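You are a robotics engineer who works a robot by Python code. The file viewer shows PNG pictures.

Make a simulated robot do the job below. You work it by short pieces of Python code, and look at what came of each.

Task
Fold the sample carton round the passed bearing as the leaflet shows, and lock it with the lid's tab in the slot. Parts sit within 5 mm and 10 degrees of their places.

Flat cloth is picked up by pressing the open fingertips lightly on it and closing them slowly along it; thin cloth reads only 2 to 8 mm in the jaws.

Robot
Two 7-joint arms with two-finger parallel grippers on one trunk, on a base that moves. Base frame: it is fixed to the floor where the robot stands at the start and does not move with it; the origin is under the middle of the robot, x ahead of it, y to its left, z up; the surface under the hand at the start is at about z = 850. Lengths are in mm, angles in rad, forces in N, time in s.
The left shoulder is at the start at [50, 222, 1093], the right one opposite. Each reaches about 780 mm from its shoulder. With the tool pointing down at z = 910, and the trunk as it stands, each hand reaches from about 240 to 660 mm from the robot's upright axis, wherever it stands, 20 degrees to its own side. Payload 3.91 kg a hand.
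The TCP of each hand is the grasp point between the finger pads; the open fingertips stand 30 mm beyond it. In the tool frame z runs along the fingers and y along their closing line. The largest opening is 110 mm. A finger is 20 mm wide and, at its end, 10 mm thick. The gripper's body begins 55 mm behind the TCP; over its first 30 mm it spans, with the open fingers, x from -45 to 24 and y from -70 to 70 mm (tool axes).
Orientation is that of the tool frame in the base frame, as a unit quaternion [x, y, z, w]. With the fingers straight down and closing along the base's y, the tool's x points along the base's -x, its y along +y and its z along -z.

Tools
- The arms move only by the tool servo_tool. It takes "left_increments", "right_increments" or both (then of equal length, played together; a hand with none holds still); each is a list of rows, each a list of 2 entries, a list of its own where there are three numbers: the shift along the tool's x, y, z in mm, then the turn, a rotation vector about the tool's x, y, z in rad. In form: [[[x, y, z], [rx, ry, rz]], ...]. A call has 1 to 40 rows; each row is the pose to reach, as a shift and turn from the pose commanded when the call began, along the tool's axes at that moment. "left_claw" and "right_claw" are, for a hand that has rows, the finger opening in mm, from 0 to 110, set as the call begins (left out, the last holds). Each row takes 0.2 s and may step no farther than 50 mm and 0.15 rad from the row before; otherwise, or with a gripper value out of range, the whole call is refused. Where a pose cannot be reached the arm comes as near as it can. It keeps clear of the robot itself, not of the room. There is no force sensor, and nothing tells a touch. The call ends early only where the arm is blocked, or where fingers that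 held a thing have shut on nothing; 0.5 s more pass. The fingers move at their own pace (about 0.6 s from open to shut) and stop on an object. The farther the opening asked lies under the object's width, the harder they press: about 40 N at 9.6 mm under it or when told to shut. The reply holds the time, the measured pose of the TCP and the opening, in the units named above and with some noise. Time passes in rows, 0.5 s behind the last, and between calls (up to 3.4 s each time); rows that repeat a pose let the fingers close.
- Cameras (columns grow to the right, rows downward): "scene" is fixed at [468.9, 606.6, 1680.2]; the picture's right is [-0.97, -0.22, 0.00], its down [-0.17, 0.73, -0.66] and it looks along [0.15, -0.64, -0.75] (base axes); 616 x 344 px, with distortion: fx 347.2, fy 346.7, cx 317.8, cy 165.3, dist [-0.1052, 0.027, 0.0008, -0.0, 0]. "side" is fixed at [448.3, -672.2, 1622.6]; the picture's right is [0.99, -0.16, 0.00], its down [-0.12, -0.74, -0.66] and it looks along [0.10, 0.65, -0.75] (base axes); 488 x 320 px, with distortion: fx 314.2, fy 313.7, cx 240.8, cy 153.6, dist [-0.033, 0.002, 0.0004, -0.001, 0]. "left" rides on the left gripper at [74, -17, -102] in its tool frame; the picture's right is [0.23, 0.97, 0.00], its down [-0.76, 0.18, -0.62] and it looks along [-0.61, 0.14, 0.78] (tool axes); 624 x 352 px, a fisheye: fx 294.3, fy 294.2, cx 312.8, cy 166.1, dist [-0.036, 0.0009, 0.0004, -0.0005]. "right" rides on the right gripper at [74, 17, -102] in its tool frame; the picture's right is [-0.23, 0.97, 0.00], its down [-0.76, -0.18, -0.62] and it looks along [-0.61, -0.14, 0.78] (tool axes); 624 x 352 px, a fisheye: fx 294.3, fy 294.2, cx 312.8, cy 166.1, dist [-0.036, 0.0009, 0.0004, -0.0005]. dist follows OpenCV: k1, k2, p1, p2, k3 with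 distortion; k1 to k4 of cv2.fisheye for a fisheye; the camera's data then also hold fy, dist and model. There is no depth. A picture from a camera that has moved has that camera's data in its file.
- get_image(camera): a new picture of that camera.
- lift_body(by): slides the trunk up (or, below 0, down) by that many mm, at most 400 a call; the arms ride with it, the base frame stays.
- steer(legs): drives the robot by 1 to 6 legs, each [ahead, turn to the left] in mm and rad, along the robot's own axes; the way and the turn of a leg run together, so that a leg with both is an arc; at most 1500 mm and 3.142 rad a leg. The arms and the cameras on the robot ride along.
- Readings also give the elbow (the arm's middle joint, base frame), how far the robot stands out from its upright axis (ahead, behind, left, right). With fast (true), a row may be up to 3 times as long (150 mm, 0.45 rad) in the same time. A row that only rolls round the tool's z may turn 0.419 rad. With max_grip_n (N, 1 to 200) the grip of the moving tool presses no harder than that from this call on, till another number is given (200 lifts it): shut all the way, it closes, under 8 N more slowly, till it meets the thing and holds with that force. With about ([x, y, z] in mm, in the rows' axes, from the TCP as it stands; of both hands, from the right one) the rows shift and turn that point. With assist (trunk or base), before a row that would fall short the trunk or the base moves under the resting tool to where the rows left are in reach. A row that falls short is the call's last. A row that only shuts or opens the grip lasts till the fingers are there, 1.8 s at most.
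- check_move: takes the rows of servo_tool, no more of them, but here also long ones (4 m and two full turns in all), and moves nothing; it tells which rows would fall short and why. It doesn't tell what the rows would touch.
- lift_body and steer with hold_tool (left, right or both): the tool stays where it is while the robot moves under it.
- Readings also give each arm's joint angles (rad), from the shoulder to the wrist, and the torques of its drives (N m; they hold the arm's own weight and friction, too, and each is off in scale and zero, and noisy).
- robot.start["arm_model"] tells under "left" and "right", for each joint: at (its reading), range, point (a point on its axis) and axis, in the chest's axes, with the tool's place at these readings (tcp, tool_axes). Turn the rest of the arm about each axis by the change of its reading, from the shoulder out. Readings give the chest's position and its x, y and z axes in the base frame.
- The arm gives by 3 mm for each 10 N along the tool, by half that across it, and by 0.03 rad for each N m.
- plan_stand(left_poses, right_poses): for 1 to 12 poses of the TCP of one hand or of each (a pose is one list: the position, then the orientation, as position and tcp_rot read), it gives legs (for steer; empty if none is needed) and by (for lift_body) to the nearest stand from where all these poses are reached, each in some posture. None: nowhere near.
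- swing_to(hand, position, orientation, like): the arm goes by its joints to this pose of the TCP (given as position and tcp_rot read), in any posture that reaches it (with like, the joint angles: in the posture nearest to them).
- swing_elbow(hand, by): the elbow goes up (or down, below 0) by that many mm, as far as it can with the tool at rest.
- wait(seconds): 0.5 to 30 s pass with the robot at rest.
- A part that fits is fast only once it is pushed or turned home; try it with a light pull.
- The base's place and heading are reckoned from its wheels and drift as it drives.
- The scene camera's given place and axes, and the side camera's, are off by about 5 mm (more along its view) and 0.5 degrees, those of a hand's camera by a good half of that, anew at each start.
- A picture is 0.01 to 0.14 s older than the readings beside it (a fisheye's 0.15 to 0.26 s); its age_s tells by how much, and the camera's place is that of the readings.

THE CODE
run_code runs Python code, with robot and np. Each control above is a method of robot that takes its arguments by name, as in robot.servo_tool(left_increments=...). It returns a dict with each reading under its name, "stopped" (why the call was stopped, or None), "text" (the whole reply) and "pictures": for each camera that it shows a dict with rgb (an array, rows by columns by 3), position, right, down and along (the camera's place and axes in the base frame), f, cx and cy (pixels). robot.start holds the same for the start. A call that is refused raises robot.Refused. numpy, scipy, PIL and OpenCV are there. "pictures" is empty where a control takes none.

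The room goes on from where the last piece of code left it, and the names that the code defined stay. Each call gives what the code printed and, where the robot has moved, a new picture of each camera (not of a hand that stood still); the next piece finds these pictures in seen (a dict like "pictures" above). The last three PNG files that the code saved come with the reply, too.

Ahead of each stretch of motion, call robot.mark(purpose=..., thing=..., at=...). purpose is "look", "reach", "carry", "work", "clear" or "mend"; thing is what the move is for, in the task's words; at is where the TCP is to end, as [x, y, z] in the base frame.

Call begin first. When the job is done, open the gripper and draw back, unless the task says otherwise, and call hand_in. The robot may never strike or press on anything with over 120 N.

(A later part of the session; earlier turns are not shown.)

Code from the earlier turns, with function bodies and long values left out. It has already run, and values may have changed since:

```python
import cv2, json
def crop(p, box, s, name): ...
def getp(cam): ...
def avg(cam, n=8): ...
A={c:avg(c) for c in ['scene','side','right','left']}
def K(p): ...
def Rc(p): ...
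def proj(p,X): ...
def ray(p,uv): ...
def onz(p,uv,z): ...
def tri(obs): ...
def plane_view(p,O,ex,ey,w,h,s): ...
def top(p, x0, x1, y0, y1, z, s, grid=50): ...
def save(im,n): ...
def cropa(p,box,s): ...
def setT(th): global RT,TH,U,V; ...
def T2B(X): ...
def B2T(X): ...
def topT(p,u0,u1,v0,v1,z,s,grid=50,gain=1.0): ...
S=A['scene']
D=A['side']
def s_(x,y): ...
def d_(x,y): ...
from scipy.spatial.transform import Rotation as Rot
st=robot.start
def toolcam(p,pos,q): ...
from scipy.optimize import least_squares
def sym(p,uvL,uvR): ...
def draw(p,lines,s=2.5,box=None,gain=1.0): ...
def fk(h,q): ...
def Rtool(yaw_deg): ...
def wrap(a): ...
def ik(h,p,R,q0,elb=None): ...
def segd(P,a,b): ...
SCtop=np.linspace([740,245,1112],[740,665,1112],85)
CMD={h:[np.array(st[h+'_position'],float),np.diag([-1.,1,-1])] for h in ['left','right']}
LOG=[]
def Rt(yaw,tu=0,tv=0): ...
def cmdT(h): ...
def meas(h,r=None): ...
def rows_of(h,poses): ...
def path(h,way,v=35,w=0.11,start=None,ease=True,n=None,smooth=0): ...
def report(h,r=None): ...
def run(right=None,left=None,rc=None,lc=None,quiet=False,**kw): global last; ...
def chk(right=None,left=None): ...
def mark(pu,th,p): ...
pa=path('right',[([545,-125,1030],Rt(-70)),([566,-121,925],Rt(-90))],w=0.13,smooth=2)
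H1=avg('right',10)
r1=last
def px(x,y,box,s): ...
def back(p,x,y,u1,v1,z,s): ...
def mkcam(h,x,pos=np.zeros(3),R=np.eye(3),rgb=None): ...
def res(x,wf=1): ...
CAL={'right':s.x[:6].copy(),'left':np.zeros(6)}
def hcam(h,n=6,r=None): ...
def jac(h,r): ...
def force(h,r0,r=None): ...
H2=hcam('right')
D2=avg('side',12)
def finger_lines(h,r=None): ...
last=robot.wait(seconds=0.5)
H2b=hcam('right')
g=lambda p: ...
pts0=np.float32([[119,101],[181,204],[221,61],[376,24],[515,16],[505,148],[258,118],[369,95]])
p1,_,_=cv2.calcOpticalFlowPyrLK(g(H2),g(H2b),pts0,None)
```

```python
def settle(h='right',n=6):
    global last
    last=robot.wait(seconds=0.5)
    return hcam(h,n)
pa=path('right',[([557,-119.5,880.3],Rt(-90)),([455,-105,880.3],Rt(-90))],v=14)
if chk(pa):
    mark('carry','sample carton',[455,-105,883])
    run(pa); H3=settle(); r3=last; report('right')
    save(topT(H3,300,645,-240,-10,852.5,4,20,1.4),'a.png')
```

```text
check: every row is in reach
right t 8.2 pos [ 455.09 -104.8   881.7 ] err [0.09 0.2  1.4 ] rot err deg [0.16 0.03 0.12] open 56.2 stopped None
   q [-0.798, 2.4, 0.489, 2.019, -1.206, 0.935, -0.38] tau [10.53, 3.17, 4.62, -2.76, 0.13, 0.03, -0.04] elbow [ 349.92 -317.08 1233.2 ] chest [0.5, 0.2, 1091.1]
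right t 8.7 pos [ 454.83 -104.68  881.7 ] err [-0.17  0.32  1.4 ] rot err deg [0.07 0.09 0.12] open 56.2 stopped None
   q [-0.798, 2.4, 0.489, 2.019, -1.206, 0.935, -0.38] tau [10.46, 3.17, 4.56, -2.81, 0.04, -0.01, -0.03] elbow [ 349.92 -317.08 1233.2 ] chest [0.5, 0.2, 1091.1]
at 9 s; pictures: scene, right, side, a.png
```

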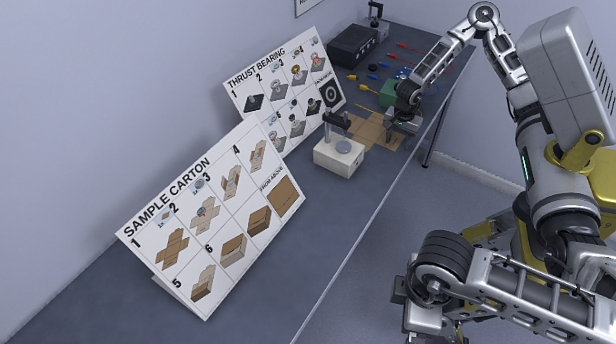

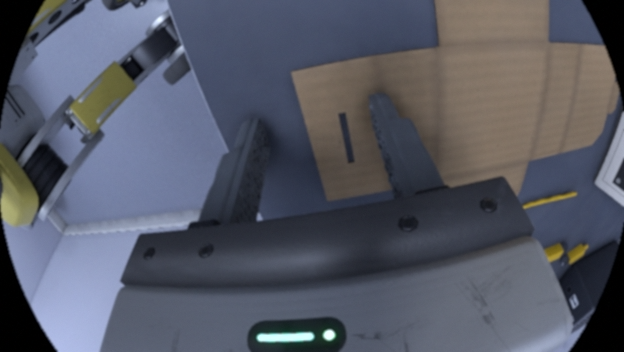

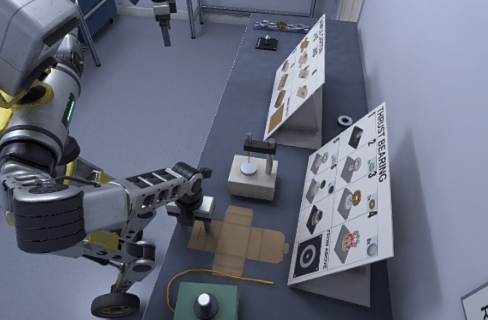

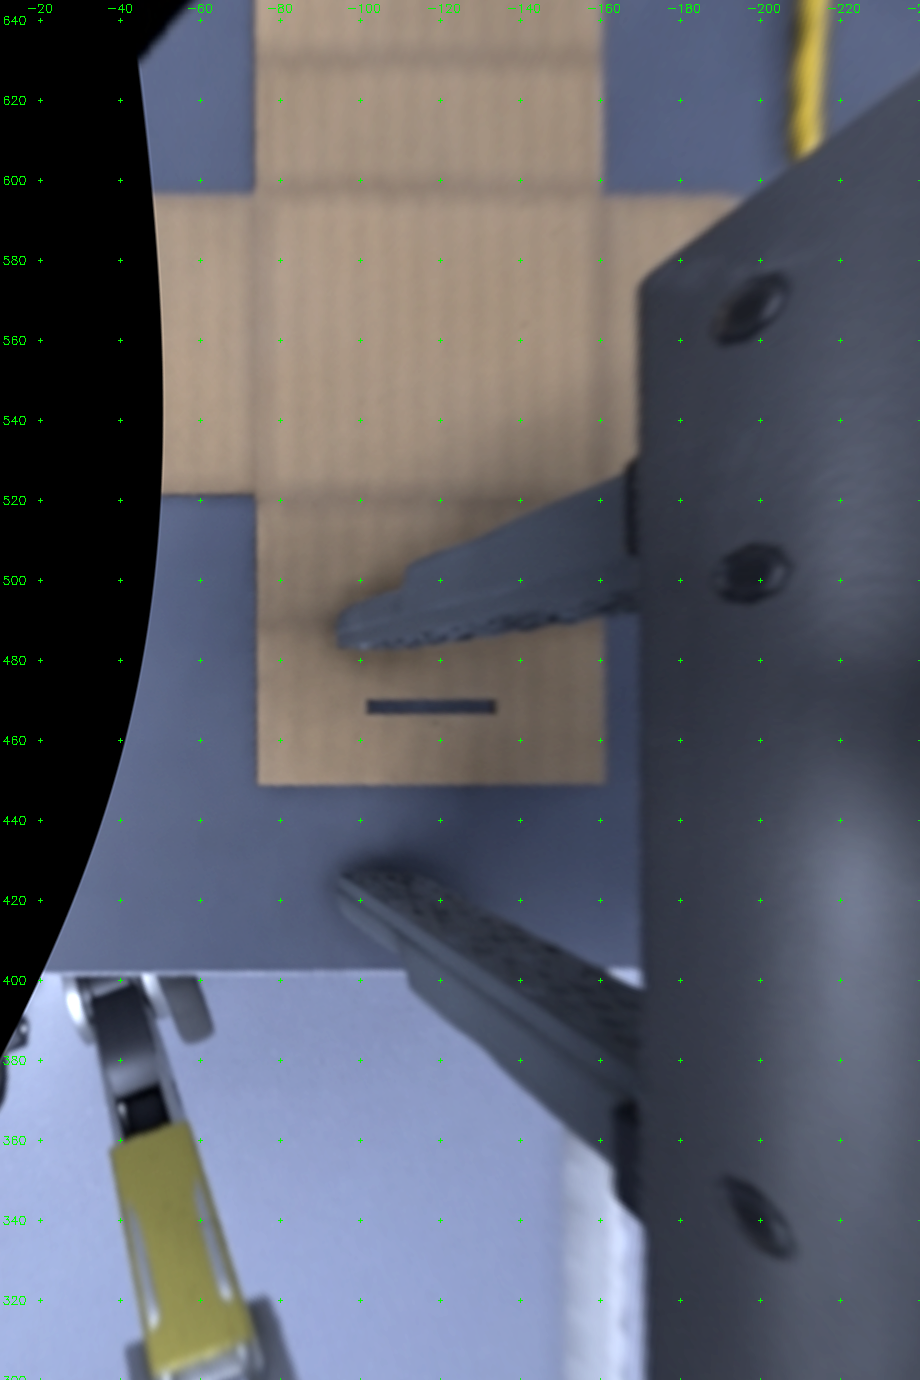

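```python
D3=avg('side',12); S3=avg('scene',12)
def flow(a,b,pts,win=11):
    pts=np.float32(pts); p1,_,_=cv2.calcOpticalFlowPyrLK(g(a),g(b),pts,None,winSize=(win,win),maxLevel=0); return p1-pts
W=T2B([[692,-80,850],[692,-160,850],[530,-21,850],[600,-21,850],[603,-76,850],[603,-166,850],[450,-166,850],[711,-212,850],[676,-214,852]])
for a,b in ((D,D2),(D,D3),(S,S3)):
    uv=proj(a,W); f=flow(a,b,uv); print((B2T(onz(a,uv+f,850))-B2T(onz(a,uv,850)))[:,:2].T)
save(np.hstack([topT(D,380,740,-260,0,850,2.7,20,1.4),topT(D3,380,740,-260,0,850,2.7,20,1.4)]),'a.png')
crop(H3,(270,30,470,210),7,'b.png')
print(last['text']); print('fk',B2T(fk('right',last['right_joint angles'])[0]+last['chest position']), toolcam(H3['raw'],last['right_position'],last['right_tcp_rot'])['position'])
```

```text
[[  -0.39   -0.44   96.27   16.29 -111.33 -124.81    0.35    0.28   -0.77]
 [  -0.      0.56 -197.11    2.95 -133.82   91.91    0.39    0.3    -0.18]]
[[-3.46 -2.72 -3.15 -3.74 -4.38 -5.72 78.69  0.39 -0.28]
 [-0.15  1.05  0.43 -0.18 -0.46  1.54 47.73  0.45  0.01]]
[[-0.12 -0.14 -0.34 -0.75 -4.54 -5.28 74.16  0.24 -0.33]
 [ 0.08 -0.12  1.58  0.28 -0.09  1.53 54.26 -0.05  0.36]]
t: 8.7
left_position: [359.3, 384.9, 1095.8]
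left_tcp_rot: [-0.001, 1.0, -0.001, 0.001]
left_opening: 110.0
left_joint angles: [-0.044, 2.251, 0.195, 1.78, 2.26, -1.545, 0.286]
left_joint torques: [6.44, 6.61, 4.55, -2.79, -0.08, 0.02, -0.07]
left_elbow: [80.1, 450.4, 1279.5]
right_position: [393.8, -250.5, 881.7]
right_tcp_rot: [0.816, 0.578, 0.0, -0.001]
right_opening: 56.2
right_joint angles: [-0.798, 2.4, 0.489, 2.019, -1.206, 0.935, -0.38]
right_joint torques: [10.46, 3.17, 4.56, -2.81, 0.04, -0.01, -0.03]
right_elbow: [224.0, -415.7, 1233.2]
trunk travel left (down, up): [-335.0, 148.0]
robot x, y, heading: [2.3, 3.1, 0.001]
stands out: [458.0, 293.0, 522.0, 490.0]
chest position: [0.5, 0.2, 1091.1]
chest axes: [[1.0, 0.0, 0.0], [0.0, 1.0, 0.0], [0.0, 0.0, 1.0]]
fk [ 455.42 -104.73  881.06] [  71.87   16.68 -103.24]
at 9 s; pictures: a.png, b.png
```

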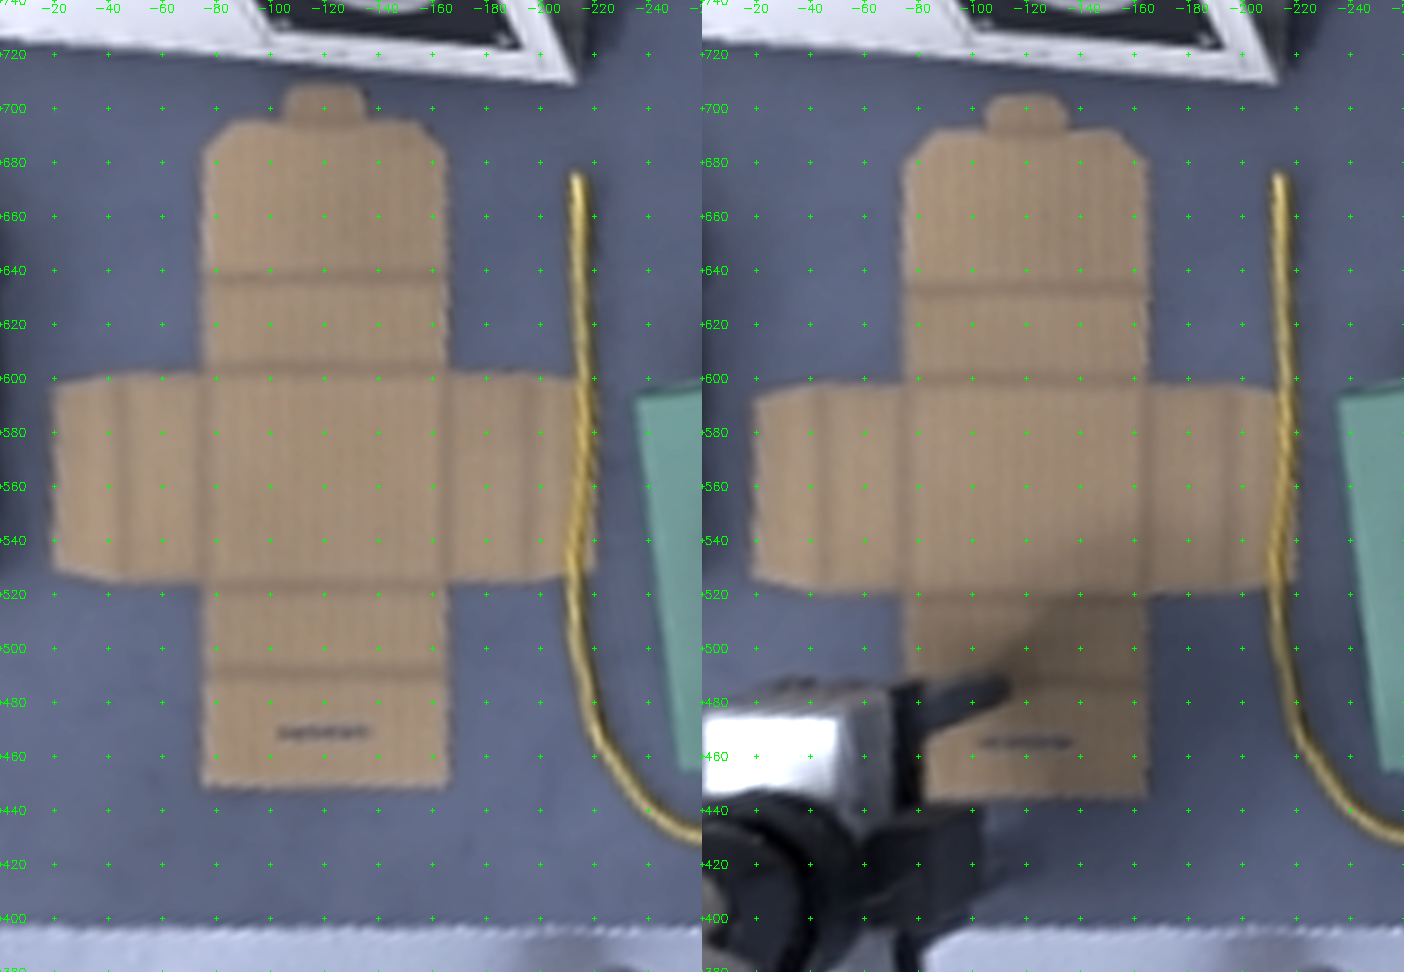

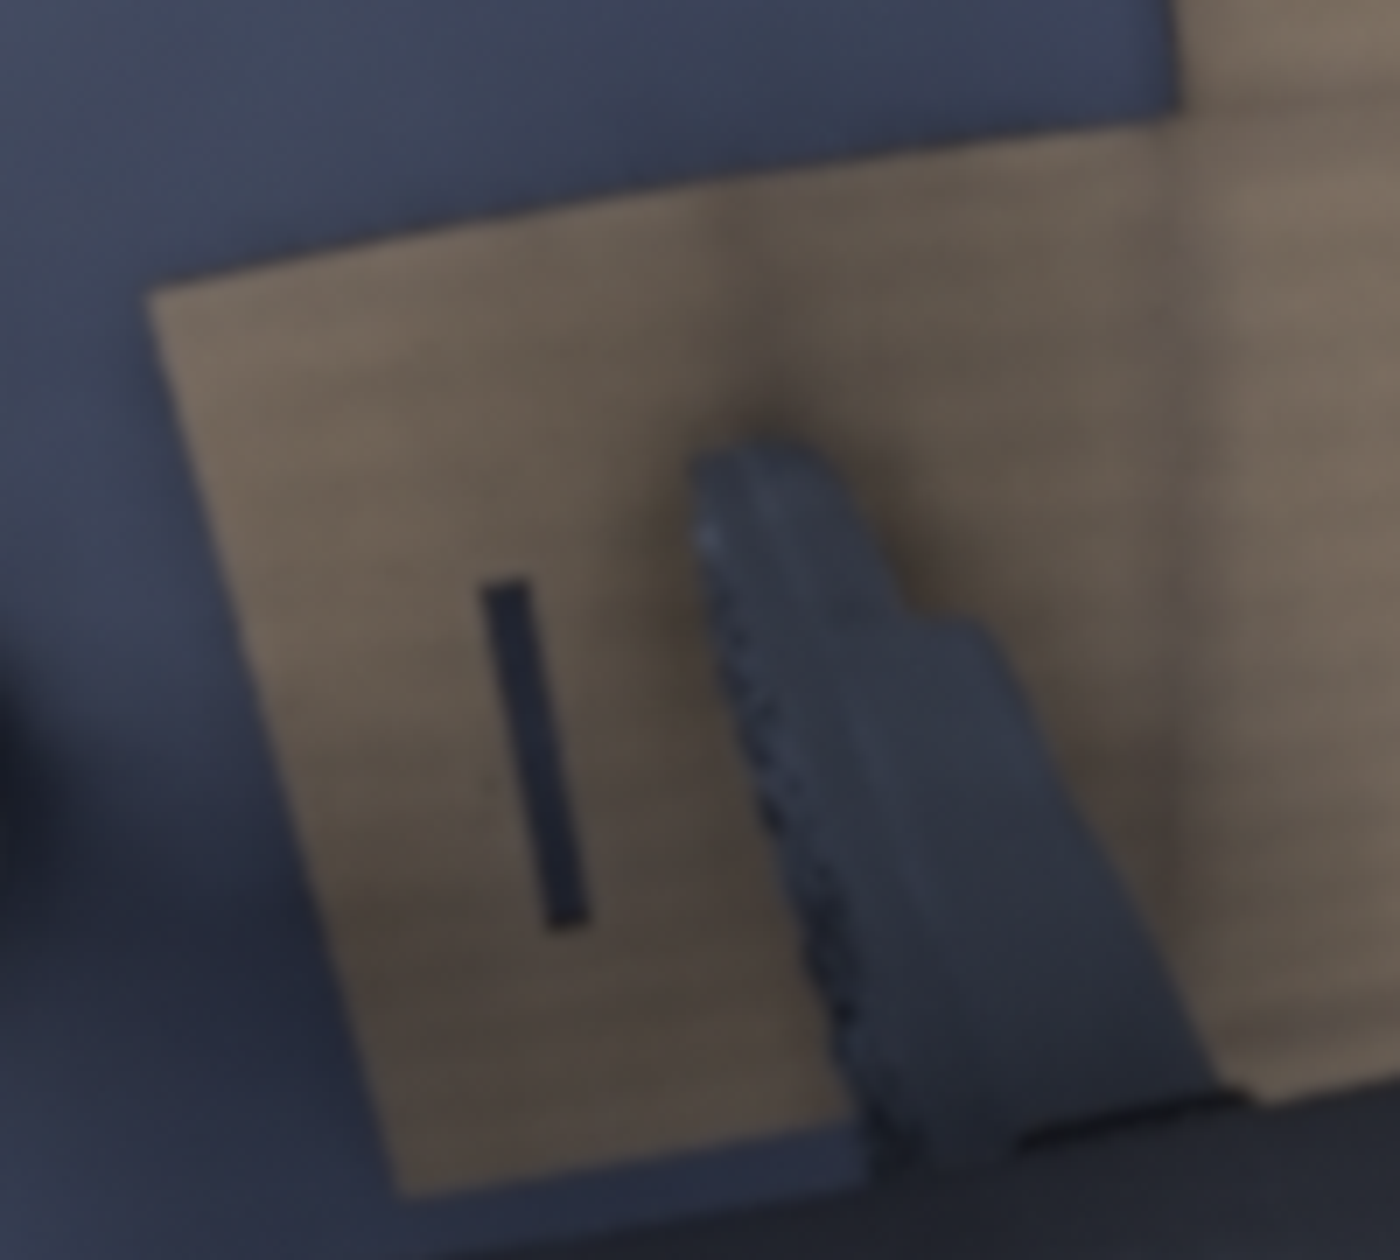

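```python
from scipy.ndimage import map_coordinates, gaussian_filter1d
G=dict(W=45.,sw=38.6,fe=114.1,le=132.2,lc=12.,tt=145.3,tw=15.,s0=91.7,s1=95.8,sl=16.8,a=40.65,hs=30.,fs=25.,ft=34.6,hf=32.,hb=33.)
def flat_edges(G):
    W=G['W'];E=[]
    for s in (1,-1):
        E+=[([-G['fe'],s*W],[-G['sw'],s*W]),([G['sw'],s*W],[G['le']-G['lc'],s*W]),([G['le']-G['lc'],s*W],[G['le'],s*(W-G['lc'])]),([G['le'],s*(W-G['lc'])],[G['le'],s*G['tw']]),
            ([G['le'],s*G['tw']],[G['tt']-4,s*G['tw']]),([G['sw'],s*W],[G['sw'],s*(W+28)]),([-G['sw'],s*W],[-G['sw'],s*(W+28)])]
    E+=[([-G['fe'],-W],[-G['fe'],W]),([G['tt'],-11],[G['tt'],11])]
    return np.array([[list(a)+[0],list(b)+[0]] for a,b in E])
def place(X,x): return T2B(np.asarray(X)@Rot.from_euler('z',x[3],degrees=True).as_matrix().T+x[:3])
def fmask(h,c,grow=7):
    m=np.zeros(c['rgb'].shape[:2],np.uint8); ct=mkcam(h,CAL[h]); o=c['r'][h+'_opening']/2
    for s in (-1,1):
        for z0,z1,t in ((30,5,10),(8,-45,15)):
            P=np.array([[x,s*(o+y),z] for x in (-10,10) for y in (0,t) for z in np.linspace(z0,z1,4)])
            cv2.fillConvexPoly(m,cv2.convexHull(np.round(proj(ct,P)).astype(np.int32)),1)
    body={'right':[[139,232],[250,222],[400,198],[503,176],[532,235],[575,300],[570,352],[98,352],[120,280]],'left':[[118,178],[250,208],[400,230],[490,234],[510,290],[532,352],[50,352],[85,243]]}[h]
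    cv2.fillPoly(m,[np.array(body,np.int32)],1)
    yy,xx=np.mgrid[:352,:624]; m[np.hypot(xx-312.8,yy-166.1)>305]=1
    m[:1]=1
    return cv2.dilate(m,np.ones((grow*2+1,)*2,np.uint8))
def edge_obs(c,E,mask=None,rng=6,step=3,trim=3,chan=None,thr=2.0):
    f=c['rgb'].astype(float); I=f[...,0]-0.6*f[...,2] if chan is None else chan(f)
    out=[]
    for i,(a,b) in enumerate(E):
        Ln=np.linalg.norm(b-a)
        for d in np.arange(trim,Ln-trim+.01,step):
            t=d/Ln; uv=proj(c,a+(b-a)*t); tv=proj(c,a+(b-a)*(t+.01))-uv; n=np.array([-tv[1],tv[0]])/max(np.linalg.norm(tv),1e-9)
            if not(3<uv[0]<I.shape[1]-4 and 3<uv[1]<I.shape[0]-4) or (mask is not None and mask[int(uv[1]),int(uv[0])]): continue
            s=np.arange(-rng-2,rng+2.01,.25); q=uv+s[:,None]*n
            gr=np.abs(gaussian_filter1d(map_coordinates(I,[q[:,1],q[:,0]],order=1,mode='nearest'),3,order=1))*4
            k=8+np.argmax(gr[8:-8])
            if gr[k]<thr or k in (8,len(gr)-9): continue
            dk=.5*(gr[k-1]-gr[k+1])/(gr[k-1]-2*gr[k]+gr[k+1])
            out.append((i,t,uv+n*(s[k]+.25*dk),n))
    return [np.array([o[j] for o in out]) for j in range(4)]
def edge_res(c,E,ob):
    i,t,uv,n=ob; X=E[i,0]+(E[i,1]-E[i,0])*t[:,None]
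    return ((proj(c,X)-uv)*n).sum(1)
H0=mkcam('right',CAL['right'],np.array(st['right_position']),Rot.from_quat(st['right_tcp_rot']).as_matrix(),A['right']['rgb']); H0['r']=st; H0['raw']=A['right']
def place6(X,x): return T2B(np.asarray(X)@Rot.from_euler('zxy',x[3:6],degrees=True).as_matrix().T+x[:3])
views=[H0,H2b,H3]; gk=['sw','fe','le','lc','tt','tw']
x=np.r_[[566,-121,850,0,0,0],[566,-121,850,0,0,0],[562,-120,849,0,0,0],[G[k] for k in gk]]
for it in range(3):
    GG=lambda x:{**G,**dict(zip(gk,x[18:]))}
    obs=[edge_obs(c,place6(flat_edges(GG(x)),x[6*j:6*j+6]),fmask('right',c),rng=5 if it==0 else 2) for j,c in enumerate(views)]
    s=least_squares(lambda x:np.concatenate([edge_res(c,place6(flat_edges(GG(x)),x[6*j:6*j+6]),obs[j]) for j,c in enumerate(views)]),x,loss='soft_l1',f_scale=.3); x=s.x
print(x[:18].reshape(3,6),dict(zip(gk,x[18:].round(2))),np.std(s.fun),len(s.fun))
for j,c in enumerate(views): print('height',c['position'][2]-x[6*j+2],'raw z',c['raw']['position'][2])
# intensity profiles for the creases
import matplotlib; matplotlib.use('Agg')
```

```text
[[ 564.91 -121.96  848.23    0.15   -0.17    0.51]
 [ 565.42 -121.76  850.04    0.31    0.28    0.01]
 [ 561.81 -120.09  848.46    0.2     0.31   -0.02]] {'sw': np.float64(38.54), 'fe': np.float64(113.54), 'le': np.float64(131.73), 'lc': np.float64(11.99), 'tt': np.float64(144.78), 'tw': np.float64(15.12)} 0.09545391862434546 455
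height 411.16022303989496 raw z 1261.6
height 135.77499619795913 raw z 985.5
height 135.92268079792416 raw z 985.0
Traceback (most recent call last):
  File "code20", line 52, in <module>
    import matplotlib; matplotlib.use('Agg')
    ^^^^^^^^^^^^^^^^^
ModuleNotFoundError: No module named 'matplotlib'
at 9 s; pictures: none, as the robot has not moved
```

```python
G.update(dict(zip(gk,x[18:])))
Ry=Rt(-89.9)
pa=path('right',[([460,-108,897],Ry),([558,-178,899],Ry),([562.7,-180,889],Ry)],v=26,smooth=1)
pa+=[(np.array([562.7,-180,z]),Ry) for z in (882,878.2)]
if chk(pa):
    mark('mend','sample carton',[562.7,-180,881])
    run(pa,rc=92); H4=settle(); report('right'); print(last['chest axes'])
    save(topT(H4,440,730,-260,-100,849.5,4,20,1.4),'a.png')
def fit_flat(c,x0,tilt=True,sel=None):
    x=np.r_[x0,0,0][:6].astype(float); E=flat_edges(G)
    if sel is not None: E=E[sel]
    for it in range(3):
        ob=edge_obs(c,place6(E,x),fmask('right',c),rng=7 if it==0 else 2)
        s=least_squares(lambda x:np.r_[edge_res(c,place6(E,x),ob),x[4:]*(0 if tilt else 100)],x,loss='soft_l1',f_scale=.3); x=s.x
    print('flat fit',x,'cam height',round(c['position'][2]-x[2],2),'rms',np.std(s.fun).round(2),len(s.fun)); return x
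x4=fit_flat(H4,[562,-120,849.5,.2])
```

```text
check: every row is in reach
right t 11.0 pos [ 562.76 -180.29  879.7 ] err [ 0.06 -0.29  1.5 ] rot err deg [0.16 0.03 0.02] open 92.1 stopped None
   q [-0.925, 2.307, 0.501, 1.573, -1.089, 1.061, -0.852] tau [12.04, 4.61, 4.72, -3.14, 0.01, -0.11, 0.02] elbow [ 357.3  -334.94 1198.8 ] chest [0.4, 0.2, 1091.1]
right t 11.5 pos [ 562.63 -180.23  879.7 ] err [-0.07 -0.23  1.5 ] rot err deg [0.   0.   0.02] open 92.2 stopped None
   q [-0.925, 2.309, 0.499, 1.574, -1.089, 1.061, -0.85] tau [12.17, 4.26, 5.11, -3.27, 0.11, 0.0, -0.04] elbow [ 359.84 -337.33 1202.8 ] chest [0.5, 0.2, 1091.1]
[[1.0, 0.0, 0.0], [0.0, 1.0, 0.0], [0.0, 0.0, 1.0]]
flat fit [ 561.94 -121.67  848.4     0.2     0.24   -0.02] cam height 133.92 rms 0.11 103
at 11 s; pictures: scene, right, side, a.png
```

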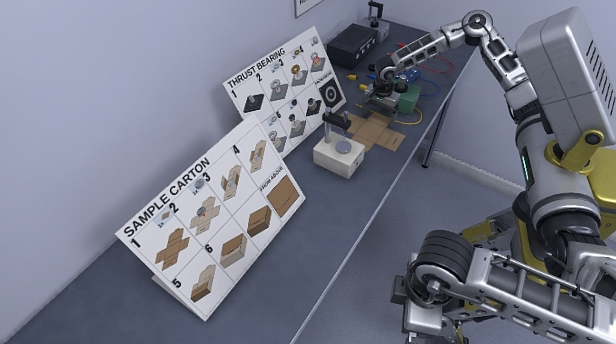

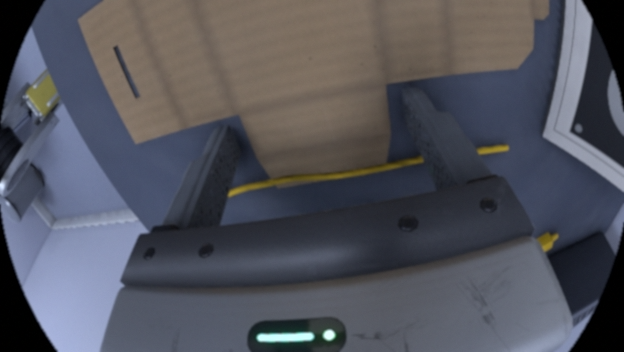

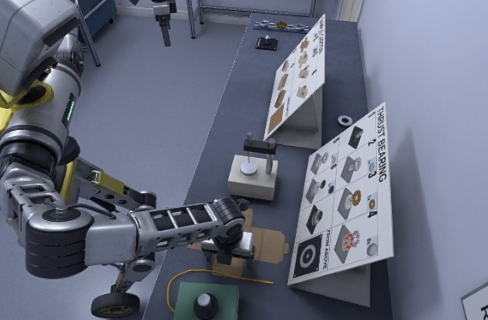

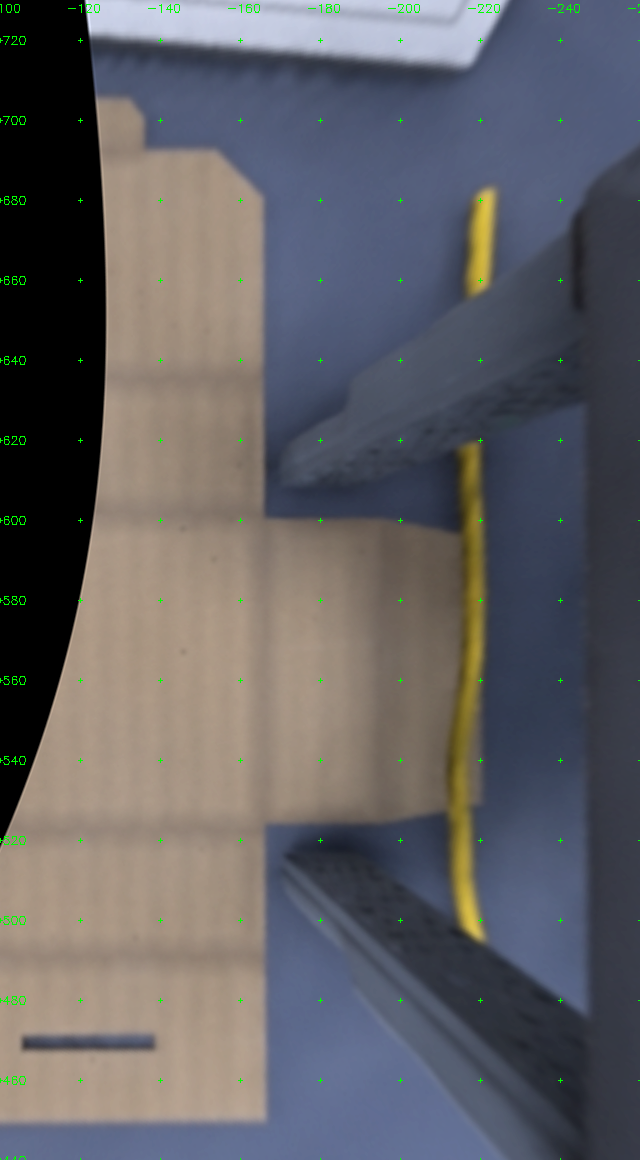

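```python
BP={'right':np.float32([[149,253],[206,250],[407,223],[488,205],[329,335],[260,338]]),'left':np.float32([[130,209],[214,229],[426,256],[484,258]])}
REF={'right':H1,'left':A['left']}
def ncc_shift(a,b,pt,r=11):
    ga=a['rgb'].astype(float).mean(2); gb=b['rgb'].astype(float).mean(2)
    yy,xx=np.mgrid[-r:r+1,-r:r+1]; m=np.hypot(xx,yy)<=r; X=xx[m]+pt[0]; Y=yy[m]+pt[1]
    ga=cv2.GaussianBlur(ga,(0,0),.8); gb=cv2.GaussianBlur(gb,(0,0),.8)
    t=map_coordinates(ga,[Y,X],order=1); Bm=np.c_[t,np.ones(len(t)),xx[m],yy[m]]
    def f(d):
        v=map_coordinates(gb,[Y+d[1],X+d[0]],order=1); return (v-Bm@np.linalg.lstsq(Bm,v,rcond=None)[0])/v.std()
    best=min(([i+.1,j+.1] for i in range(-4,5,2) for j in range(-8,9,2)),key=lambda d:(f(d)**2).sum())
    return least_squares(f,best).x
for nm,c in (('H0',H0),('H2',H2),('H2b',H2b),('H3',H3),('H4',H4)):
    print(nm,np.array([ncc_shift(H1,c,p) for p in BP['right']]).T.round(2).tolist())
```

```text
H0 [[0.53, -3.66, 4.89, 2.62, 0.05, 0.08], [-0.62, -7.8, 0.55, 2.08, 0.07, 0.02]]
H2 [[0.03, -0.14, 0.28, 0.08, 0.07, -0.03], [-0.07, -0.05, 0.29, 0.2, 0.02, -0.01]]
H2b [[0.06, -0.16, 0.4, 0.08, 0.05, -0.07], [-0.04, -0.08, 0.26, 0.18, 0.02, -0.01]]
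H3 [[-0.04, 0.09, 2.27, 0.16, 0.02, 0.02], [-0.04, 0.14, 8.69, 0.18, 0.01, -0.0]]
H4 [[-0.01, -0.14, -0.26, 0.1, 0.03, -0.03], [0.14, 0.14, 0.2, 0.0, 0.02, -0.02]]
at 11 s; pictures: none, as the robot has not moved
```

```python
run([(np.array([562.4,-180,877.4]),Ry)],rc=60,max_grip_n=10); H5=settle(); report('right'); print(last['chest axes'])
x5=fit_flat(H5,x4)
save(topT(H5,440,730,-260,-100,848.4,4,20,1.4),'a.png')
```

```text
right t 12.8 pos [ 561.51 -179.46  879.4 ] err [-0.89  0.54  2.  ] rot err deg [0.   0.   0.02] open 76.7 stopped None
   q [-0.923, 2.307, 0.499, 1.576, -1.091, 1.059, -0.848] tau [11.24, 4.42, 4.12, -2.47, 0.04, -0.05, 0.02] elbow [ 359.84 -337.33 1202.8 ] chest [0.3, 0.3, 1091.1]
right t 13.3 pos [ 561.38 -179.4   879.4 ] err [-1.02  0.6   2.  ] rot err deg [0.   0.   0.02] open 76.6 stopped None
   q [-0.923, 2.307, 0.497, 1.578, -1.091, 1.059, -0.848] tau [10.92, 4.06, 4.44, -2.76, 0.07, -0.04, -0.03] elbow [ 359.84 -337.33 1202.8 ] chest [0.3, 0.3, 1091.1]
[[1.0, 0.0, 0.0002], [0.0, 1.0, -0.0002], [-0.0002, 0.0002, 1.0]]
flat fit [ 560.63 -120.67  848.1     0.21    0.18   -0.18] cam height 133.92 rms 0.08 92
at 13 s; pictures: scene, right, side, a.png
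```

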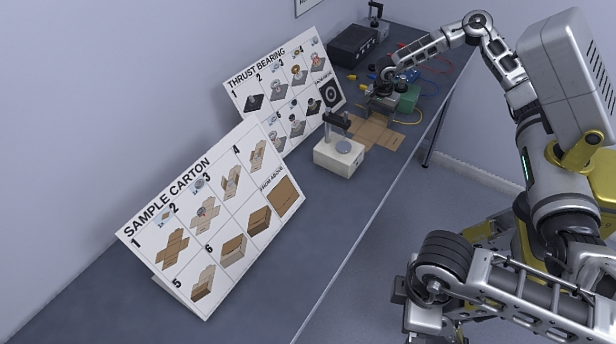

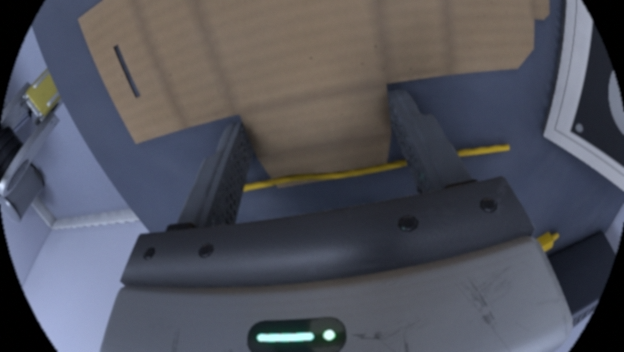

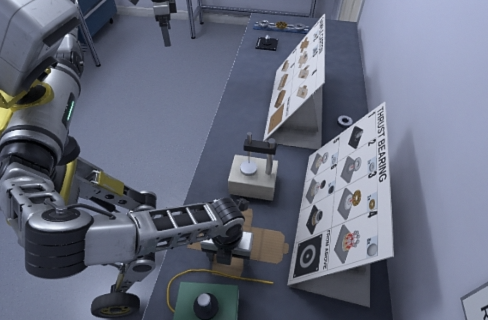

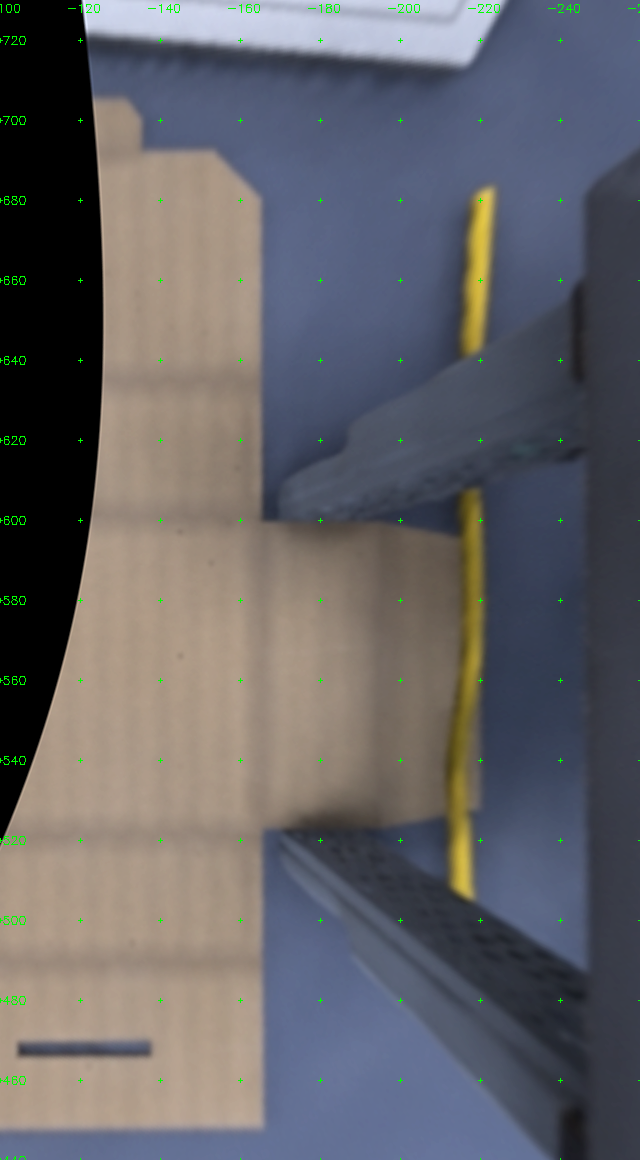

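```python
pa=path('right',[([558,-178.5,879.6],Ry),([455,-163,879.6],Rt(-90))],v=20)
if chk(pa):
    mark('carry','sample carton',[455,-163,881])
    run(pa); H6=settle(); report('right'); print(last['chest axes'])
    x6=fit_flat(H6,[454.5,-104.5,849.5,.1])
    save(topT(H6,320,640,-260,-80,849,4,20,1.4),'a.png')
```

```text
check: every row is in reach
right t 15.2 pos [ 454.25 -161.75  880.  ] err [-0.75  1.25  0.4 ] rot err deg [ 0.09 -0.07  0.12] open 76.6 stopped None
   q [-0.693, 2.21, 0.372, 2.063, -1.295, 0.995, -0.485] tau [9.72, 4.8, 4.86, -2.02, 0.15, 0.07, -0.01] elbow [ 321.3 -370.5 1220. ] chest [-1.0, 0.4, 1094.2]
right t 15.7 pos [ 454.28 -161.84  880.  ] err [-0.72  1.16  0.4 ] rot err deg [0.16 0.03 0.12] open 76.6 stopped None
   q [-0.693, 2.21, 0.372, 2.061, -1.293, 0.997, -0.487] tau [8.92, 5.17, 4.86, -2.42, 0.06, -0.02, -0.06] elbow [ 321.3 -370.5 1220. ] chest [-1.0, 0.4, 1094.2]
[[1.0, 0.0, 0.0], [0.0, 1.0, 0.0], [0.0, 0.0, 1.0]]
flat fit [ 453.19 -103.02  848.45    0.25   -0.17   -0.41] cam height 134.37 rms 0.14 88
at 16 s; pictures: scene, right, side, a.png
```

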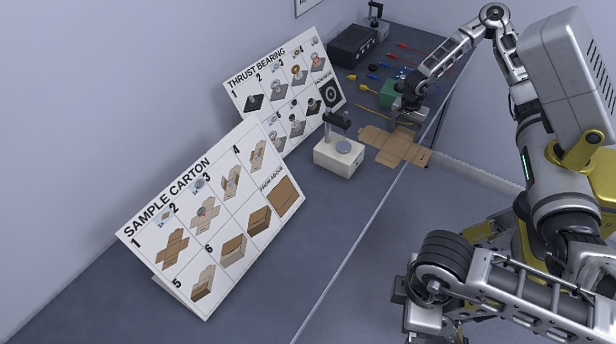

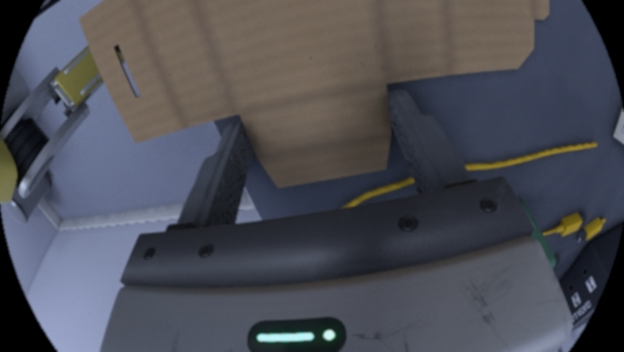

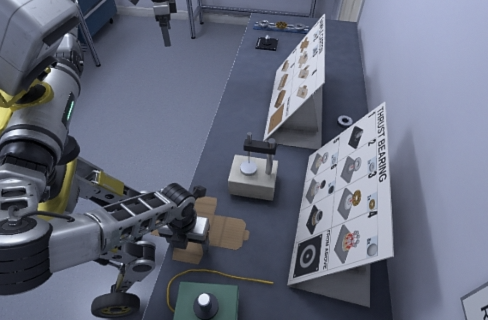

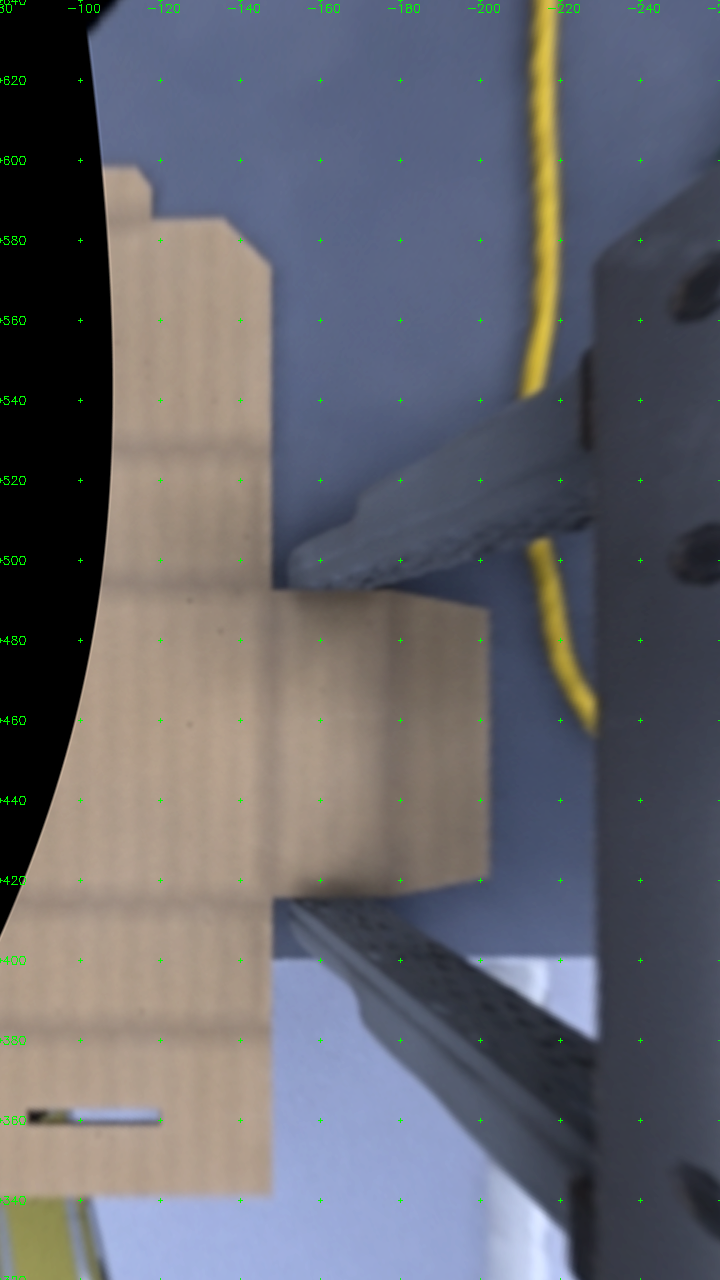

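```python
def drive_sim(legs,p=(1,4,np.radians(19.5))):
    u,v,a=p; out=[]
    for s_,t_ in legs:
        for i in range(40):
            a+=t_/80; u+=s_/40*np.cos(a); v+=s_/40*np.sin(a); a+=t_/80; out.append((u,v,a))
    return np.array(out)
for legs in ([[380,1.22]],[[110,.6],[270,.48]],[[120,.6],[280,.55]],[[120,.65],[300,.5]],[[100,.55],[260,.45]]):
    o=drive_sim(legs); hip=np.vstack([np.linspace([30,-160],[-293,-160],20)])
    pts_=np.concatenate([np.array([u,v])+hip@np.array([[np.cos(a),np.sin(a)],[-np.sin(a),np.cos(a)]]) for u,v,a in o])
    c=np.array([o[-1,0],o[-1,1],1232.5]); Rz=Rot.from_euler('z',o[-1,2]).as_matrix()
    sh=c+Rz@[50,-222,0]; w=np.array([861,389,1072.]); d=np.linalg.norm(w-sh); n=(w-sh)/d
    xx=(298.4**2-288.7**2+d*d)/(2*d); rr=np.sqrt(298.4**2-xx*xx); up=np.array([0,0,1.])-n[2]*n; up/=np.linalg.norm(up); sd=np.cross(n,up)
    out=[]
    for sw in (0,20,60,80,40):
        e=sh+n*xx+rr*(np.cos(np.radians(sw))*up+np.sin(np.radians(sw))*sd)
        q,err=ik('right',Rz.T@(np.array([861,389,882.])-c),Rz.T@Rt(-90),np.array([.4,1.8,-1.3,1.5,-1.1,.8,-.7]),Rz.T@(e-c))
        out.append((sw,int(segd(SCtop,e,w).min()),float(round(err,1))))
    print(legs,o[-1,:2],np.degrees(o[-1,2]).round(1),'hip max u',pts_[:,0].max().round(),'carton',np.linalg.norm(pts_-[340,-58],axis=1).min().round(),'bearing in chest',Rz.T@(w-c),out,q)
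```

```text
[[380, 1.22]] [208.49 294.36] 89.4 hip max u 369.0 carton 15.0 bearing in chest [ 101.45 -651.48 -160.5 ] [(0, 83, 0.0), (20, 82, 0.0), (60, 58, 0.0), (80, 28, 0.0), (40, 75, 0.0)] [ 0.97  1.96 -1.92  1.47 -1.12  0.73 -0.75]
[[110, 0.6], [270, 0.48]] [189.67 316.03] 81.4 hip max u 352.0 carton 63.0 bearing in chest [ 172.77 -652.8  -160.5 ] [(0, 78, 0.0), (20, 78, 0.0), (60, 53, 0.0), (80, 25, 0.0), (40, 70, 0.0)] [ 0.63  1.81 -1.56  1.39 -1.07  0.76 -0.79]
[[120, 0.6], [280, 0.55]] [192.01 333.83] 85.4 hip max u 354.0 carton 55.0 bearing in chest [ 108.76 -662.39 -160.5 ] [(0, 79, 0.0), (20, 77, 0.0), (60, 50, 0.0), (80, 22, 0.0), (40, 68, 0.0)] [ 0.96  1.93 -1.9   1.41 -1.08  0.75 -0.85]
[[120, 0.65], [300, 0.5]] [190.09 357.61] 85.4 hip max u 352.0 carton 66.0 bearing in chest [  85.21 -666.22 -160.5 ] [(0, 79, 0.0), (20, 76, 0.0), (60, 47, 0.0), (80, 19, 0.0), (40, 66, 0.0)] [ 1.04  1.97 -1.98  1.4  -1.08  0.75 -0.91]
[[100, 0.55], [260, 0.45]] [195.04 292.53] 76.8 hip max u 358.0 carton 63.0 bearing in chest [ 246.04 -626.32 -160.5 ] [(0, 79, 0.0), (20, 79, 0.0), (60, 59, 0.0), (80, 31, 0.0), (40, 74, 0.0)] [-0.13  1.76 -0.77  1.38 -1.08  0.77 -0.7 ]
at 16 s; pictures: none, as the robot has not moved
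```

```python
LEGS=[[110,.55],[270,.5]]
o=drive_sim(LEGS)[-1]; print(o[:2],np.degrees(o[2]))
Rb=Rot.from_euler('z',-1.05).as_matrix()
pc=Rb@(np.array([775,395,1060])-[o[0],o[1],0])+[1,4,0]; print(pc)
def sync(r0,r1_):
    """carry the commanded poses along with the chest"""
    Ra=Rot.from_matrix(np.array(r0['chest axes']).T).as_matrix(); Rb=Rot.from_matrix(np.array(r1_['chest axes']).T).as_matrix(); M=Rb@Ra.T
    for h in CMD: CMD[h]=[M@(CMD[h][0]-r0['chest position'])+r1_['chest position'],M@CMD[h][1]]
def grip(c,h='right',**kw):
    return run(**{h:[cmdT(h)],('rc' if h=='right' else 'lc'):c},**kw)
pa=path('right',[([452,-175,990],Rt(-95)),([440,-260,1050],Rt(-112)),(pc,Rb@Rt(-90))],v=42,smooth=2)
if chk(pa):
    mark('clear','sample carton',[452,-175,990]); grip(88,quiet=True)
    mark('reach','passed bearing',[861,389,882]); run(pa)
    r0_=last; last=robot.lift_body(by=140); sync(r0_,last); report('right'); print(last['stands out'])
```

```text
[201.19 309.52] 79.66056848873664
[ 360.65 -451.2  1060.  ]
check: every row is in reach
right t 19.4 pos [ 358.3 -451.6 1060.9] err [-2.36 -0.4   0.9 ] rot err deg [ 0.41 -0.06 -0.01] open 88.2 stopped None
   q [0.899, 2.288, -0.806, 1.843, -1.098, 1.653, -0.44] tau [0.06, 6.26, 5.88, -2.92, -0.01, 0.0, 0.02] elbow [  71.81 -456.83 1219.4 ] chest [1.2, -0.2, 1092.0]
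right t 21.6 pos [ 358.9  -451.49 1200.3 ] err [-1.8   2.24  0.1 ] rot err deg [0.36 0.04 0.1 ] open 88.2 stopped None
   q [0.892, 2.29, -0.806, 1.845, -1.096, 1.648, -0.442] tau [0.08, 7.26, 5.85, -3.39, 0.17, 0.05, -0.06] elbow [  72.75 -457.98 1358.4 ] chest [0.4, -2.6, 1232.2]
[404.0, 293.0, 522.0, 606.0]
at 22 s; pictures: scene, right, left, side
```

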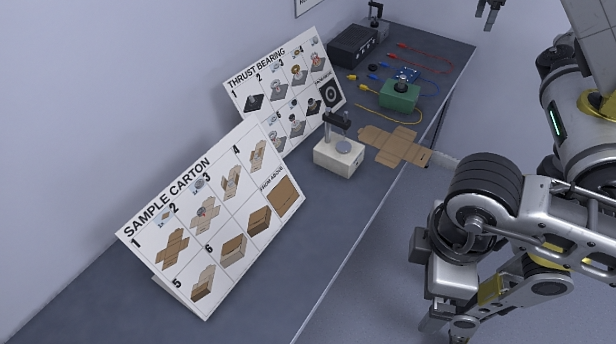

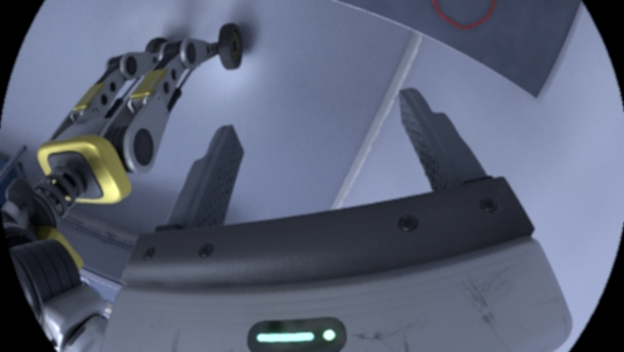

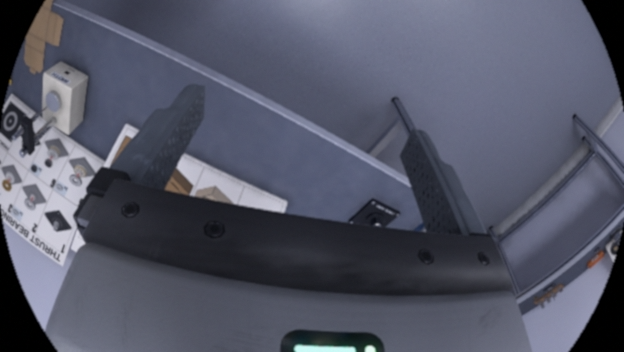

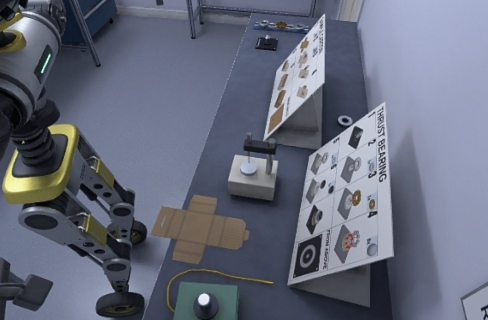

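```python
D7=avg('side',10); S7=avg('scene',10); rhome=last
r0_=last; last=robot.steer(legs=LEGS); sync(r0_,last); report('right'); print(last['text'])
H8=settle(); 
save(topT(H8,600,1000,150,650,860,2.5,50,1.6),'a.png')
```

```text
right t 25.6 pos [ 767.81  396.12 1201.1 ] err [0.03 0.41 0.8 ] rot err deg [ 0.16 -0.13  0.09] open 88.2 stopped None
   q [0.888, 2.29, -0.803, 1.848, -1.1, 1.648, -0.436] tau [0.52, 6.53, 5.58, -3.36, 0.04, -0.04, 0.0] elbow [ 633.24  140.44 1359.2 ] chest [288.2, 220.5, 1232.3]
t: 25.6
left_position: [129.1, 722.4, 1236.2]
left_tcp_rot: [-0.506, 0.863, 0.001, 0.001]
left_opening: 110.0
left_joint angles: [-0.045, 2.25, 0.195, 1.78, 2.26, -1.545, 0.286]
left_joint torques: [6.64, 6.93, 4.48, -2.74, -0.08, 0.03, -0.07]
left_elbow: [-68.4, 511.1, 1422.3]
right_position: [856.0, 117.1, 1201.1]
right_tcp_rot: [0.814, 0.581, 0.002, 0.0]
right_opening: 88.2
right_joint angles: [0.888, 2.29, -0.803, 1.848, -1.1, 1.648, -0.436]
right_joint torques: [0.52, 6.53, 5.58, -3.36, 0.04, -0.04, 0.0]
right_elbow: [643.8, -79.0, 1359.2]
trunk travel left (down, up): [-474.0, 9.0]
robot x, y, heading: [288.4, 219.6, 1.059]
stands out: [404.0, 293.0, 522.0, 605.0]
chest position: [288.2, 220.5, 1232.3]
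chest axes: [[0.4908, 0.8713, 0.0003], [-0.8713, 0.4908, 0.0001], [0.0, -0.0003, 1.0]]
at 26 s; pictures: scene, right, left, side, a.png
```

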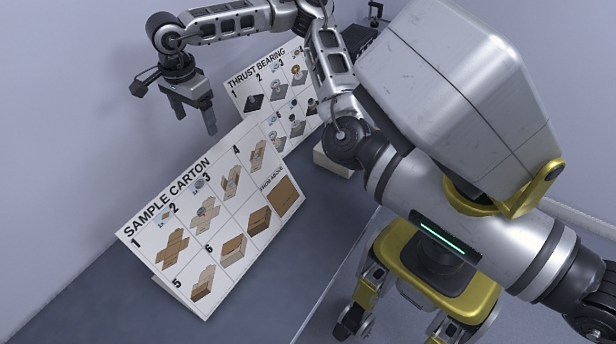

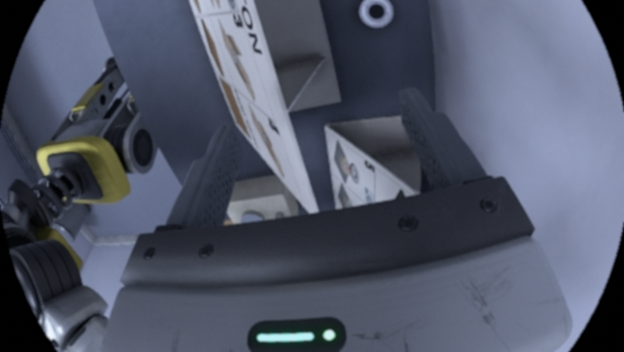

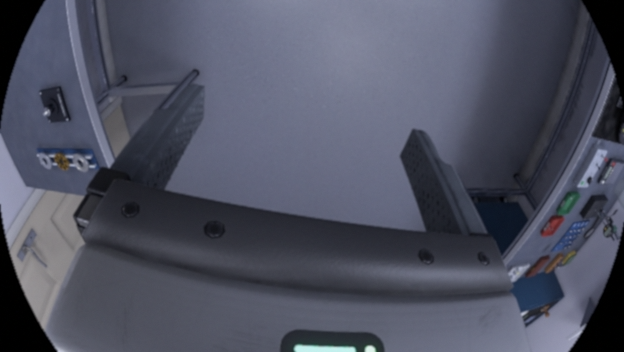

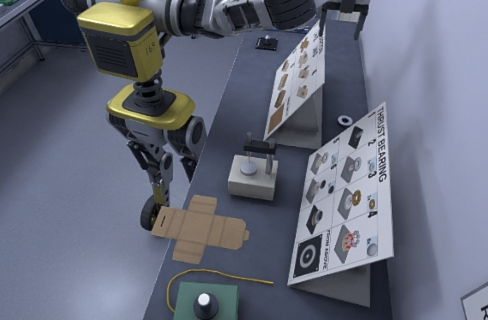

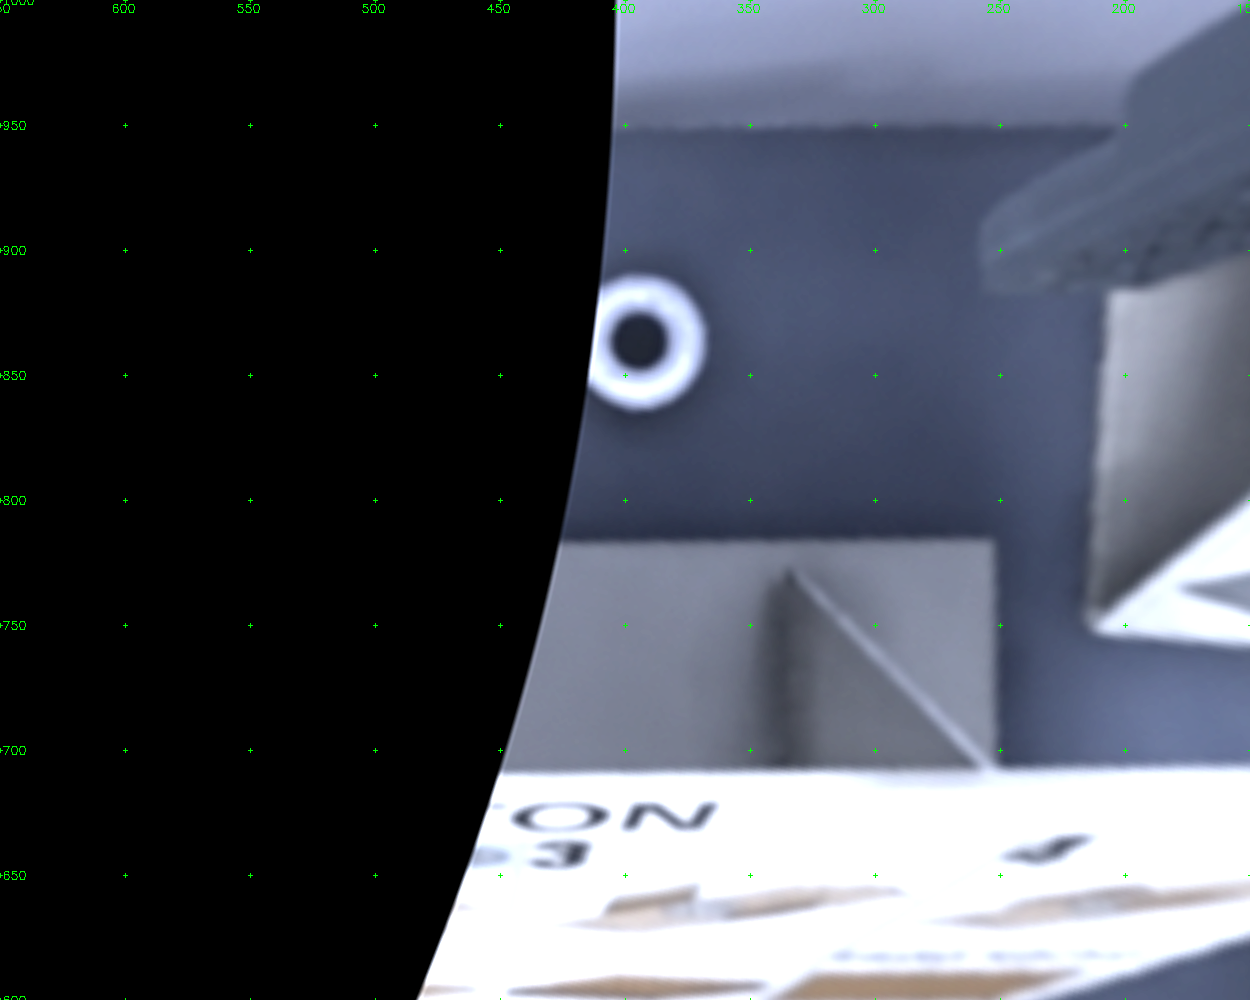

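```python
L8=hcam('left',16)
def pin_view(c,uv,fov,size=700,gain=1.5):
    z=ray(c,uv)[0]; x=np.cross(z,[0,0,1.]); x/=np.linalg.norm(x); y=np.cross(z,x); hw=1000*np.tan(np.radians(fov/2))
    im=plane_view(c,c['position']+1000*z-hw*x-hw*y,x,y,2*hw,2*hw,size/(2*hw)+1e-9)
    return np.clip(im*float(gain),0,255).astype(np.uint8)
save(pin_view(L8,(572,215),50,1100),'a.png')
save(np.hstack([pin_view(L8,(60,135),30,700),np.clip(cropa(H8,(352,0,402,50),14)*1.2,0,255).astype(np.uint8)]),'b.png')
```

```text
at 26 s; pictures: a.png, b.png
```

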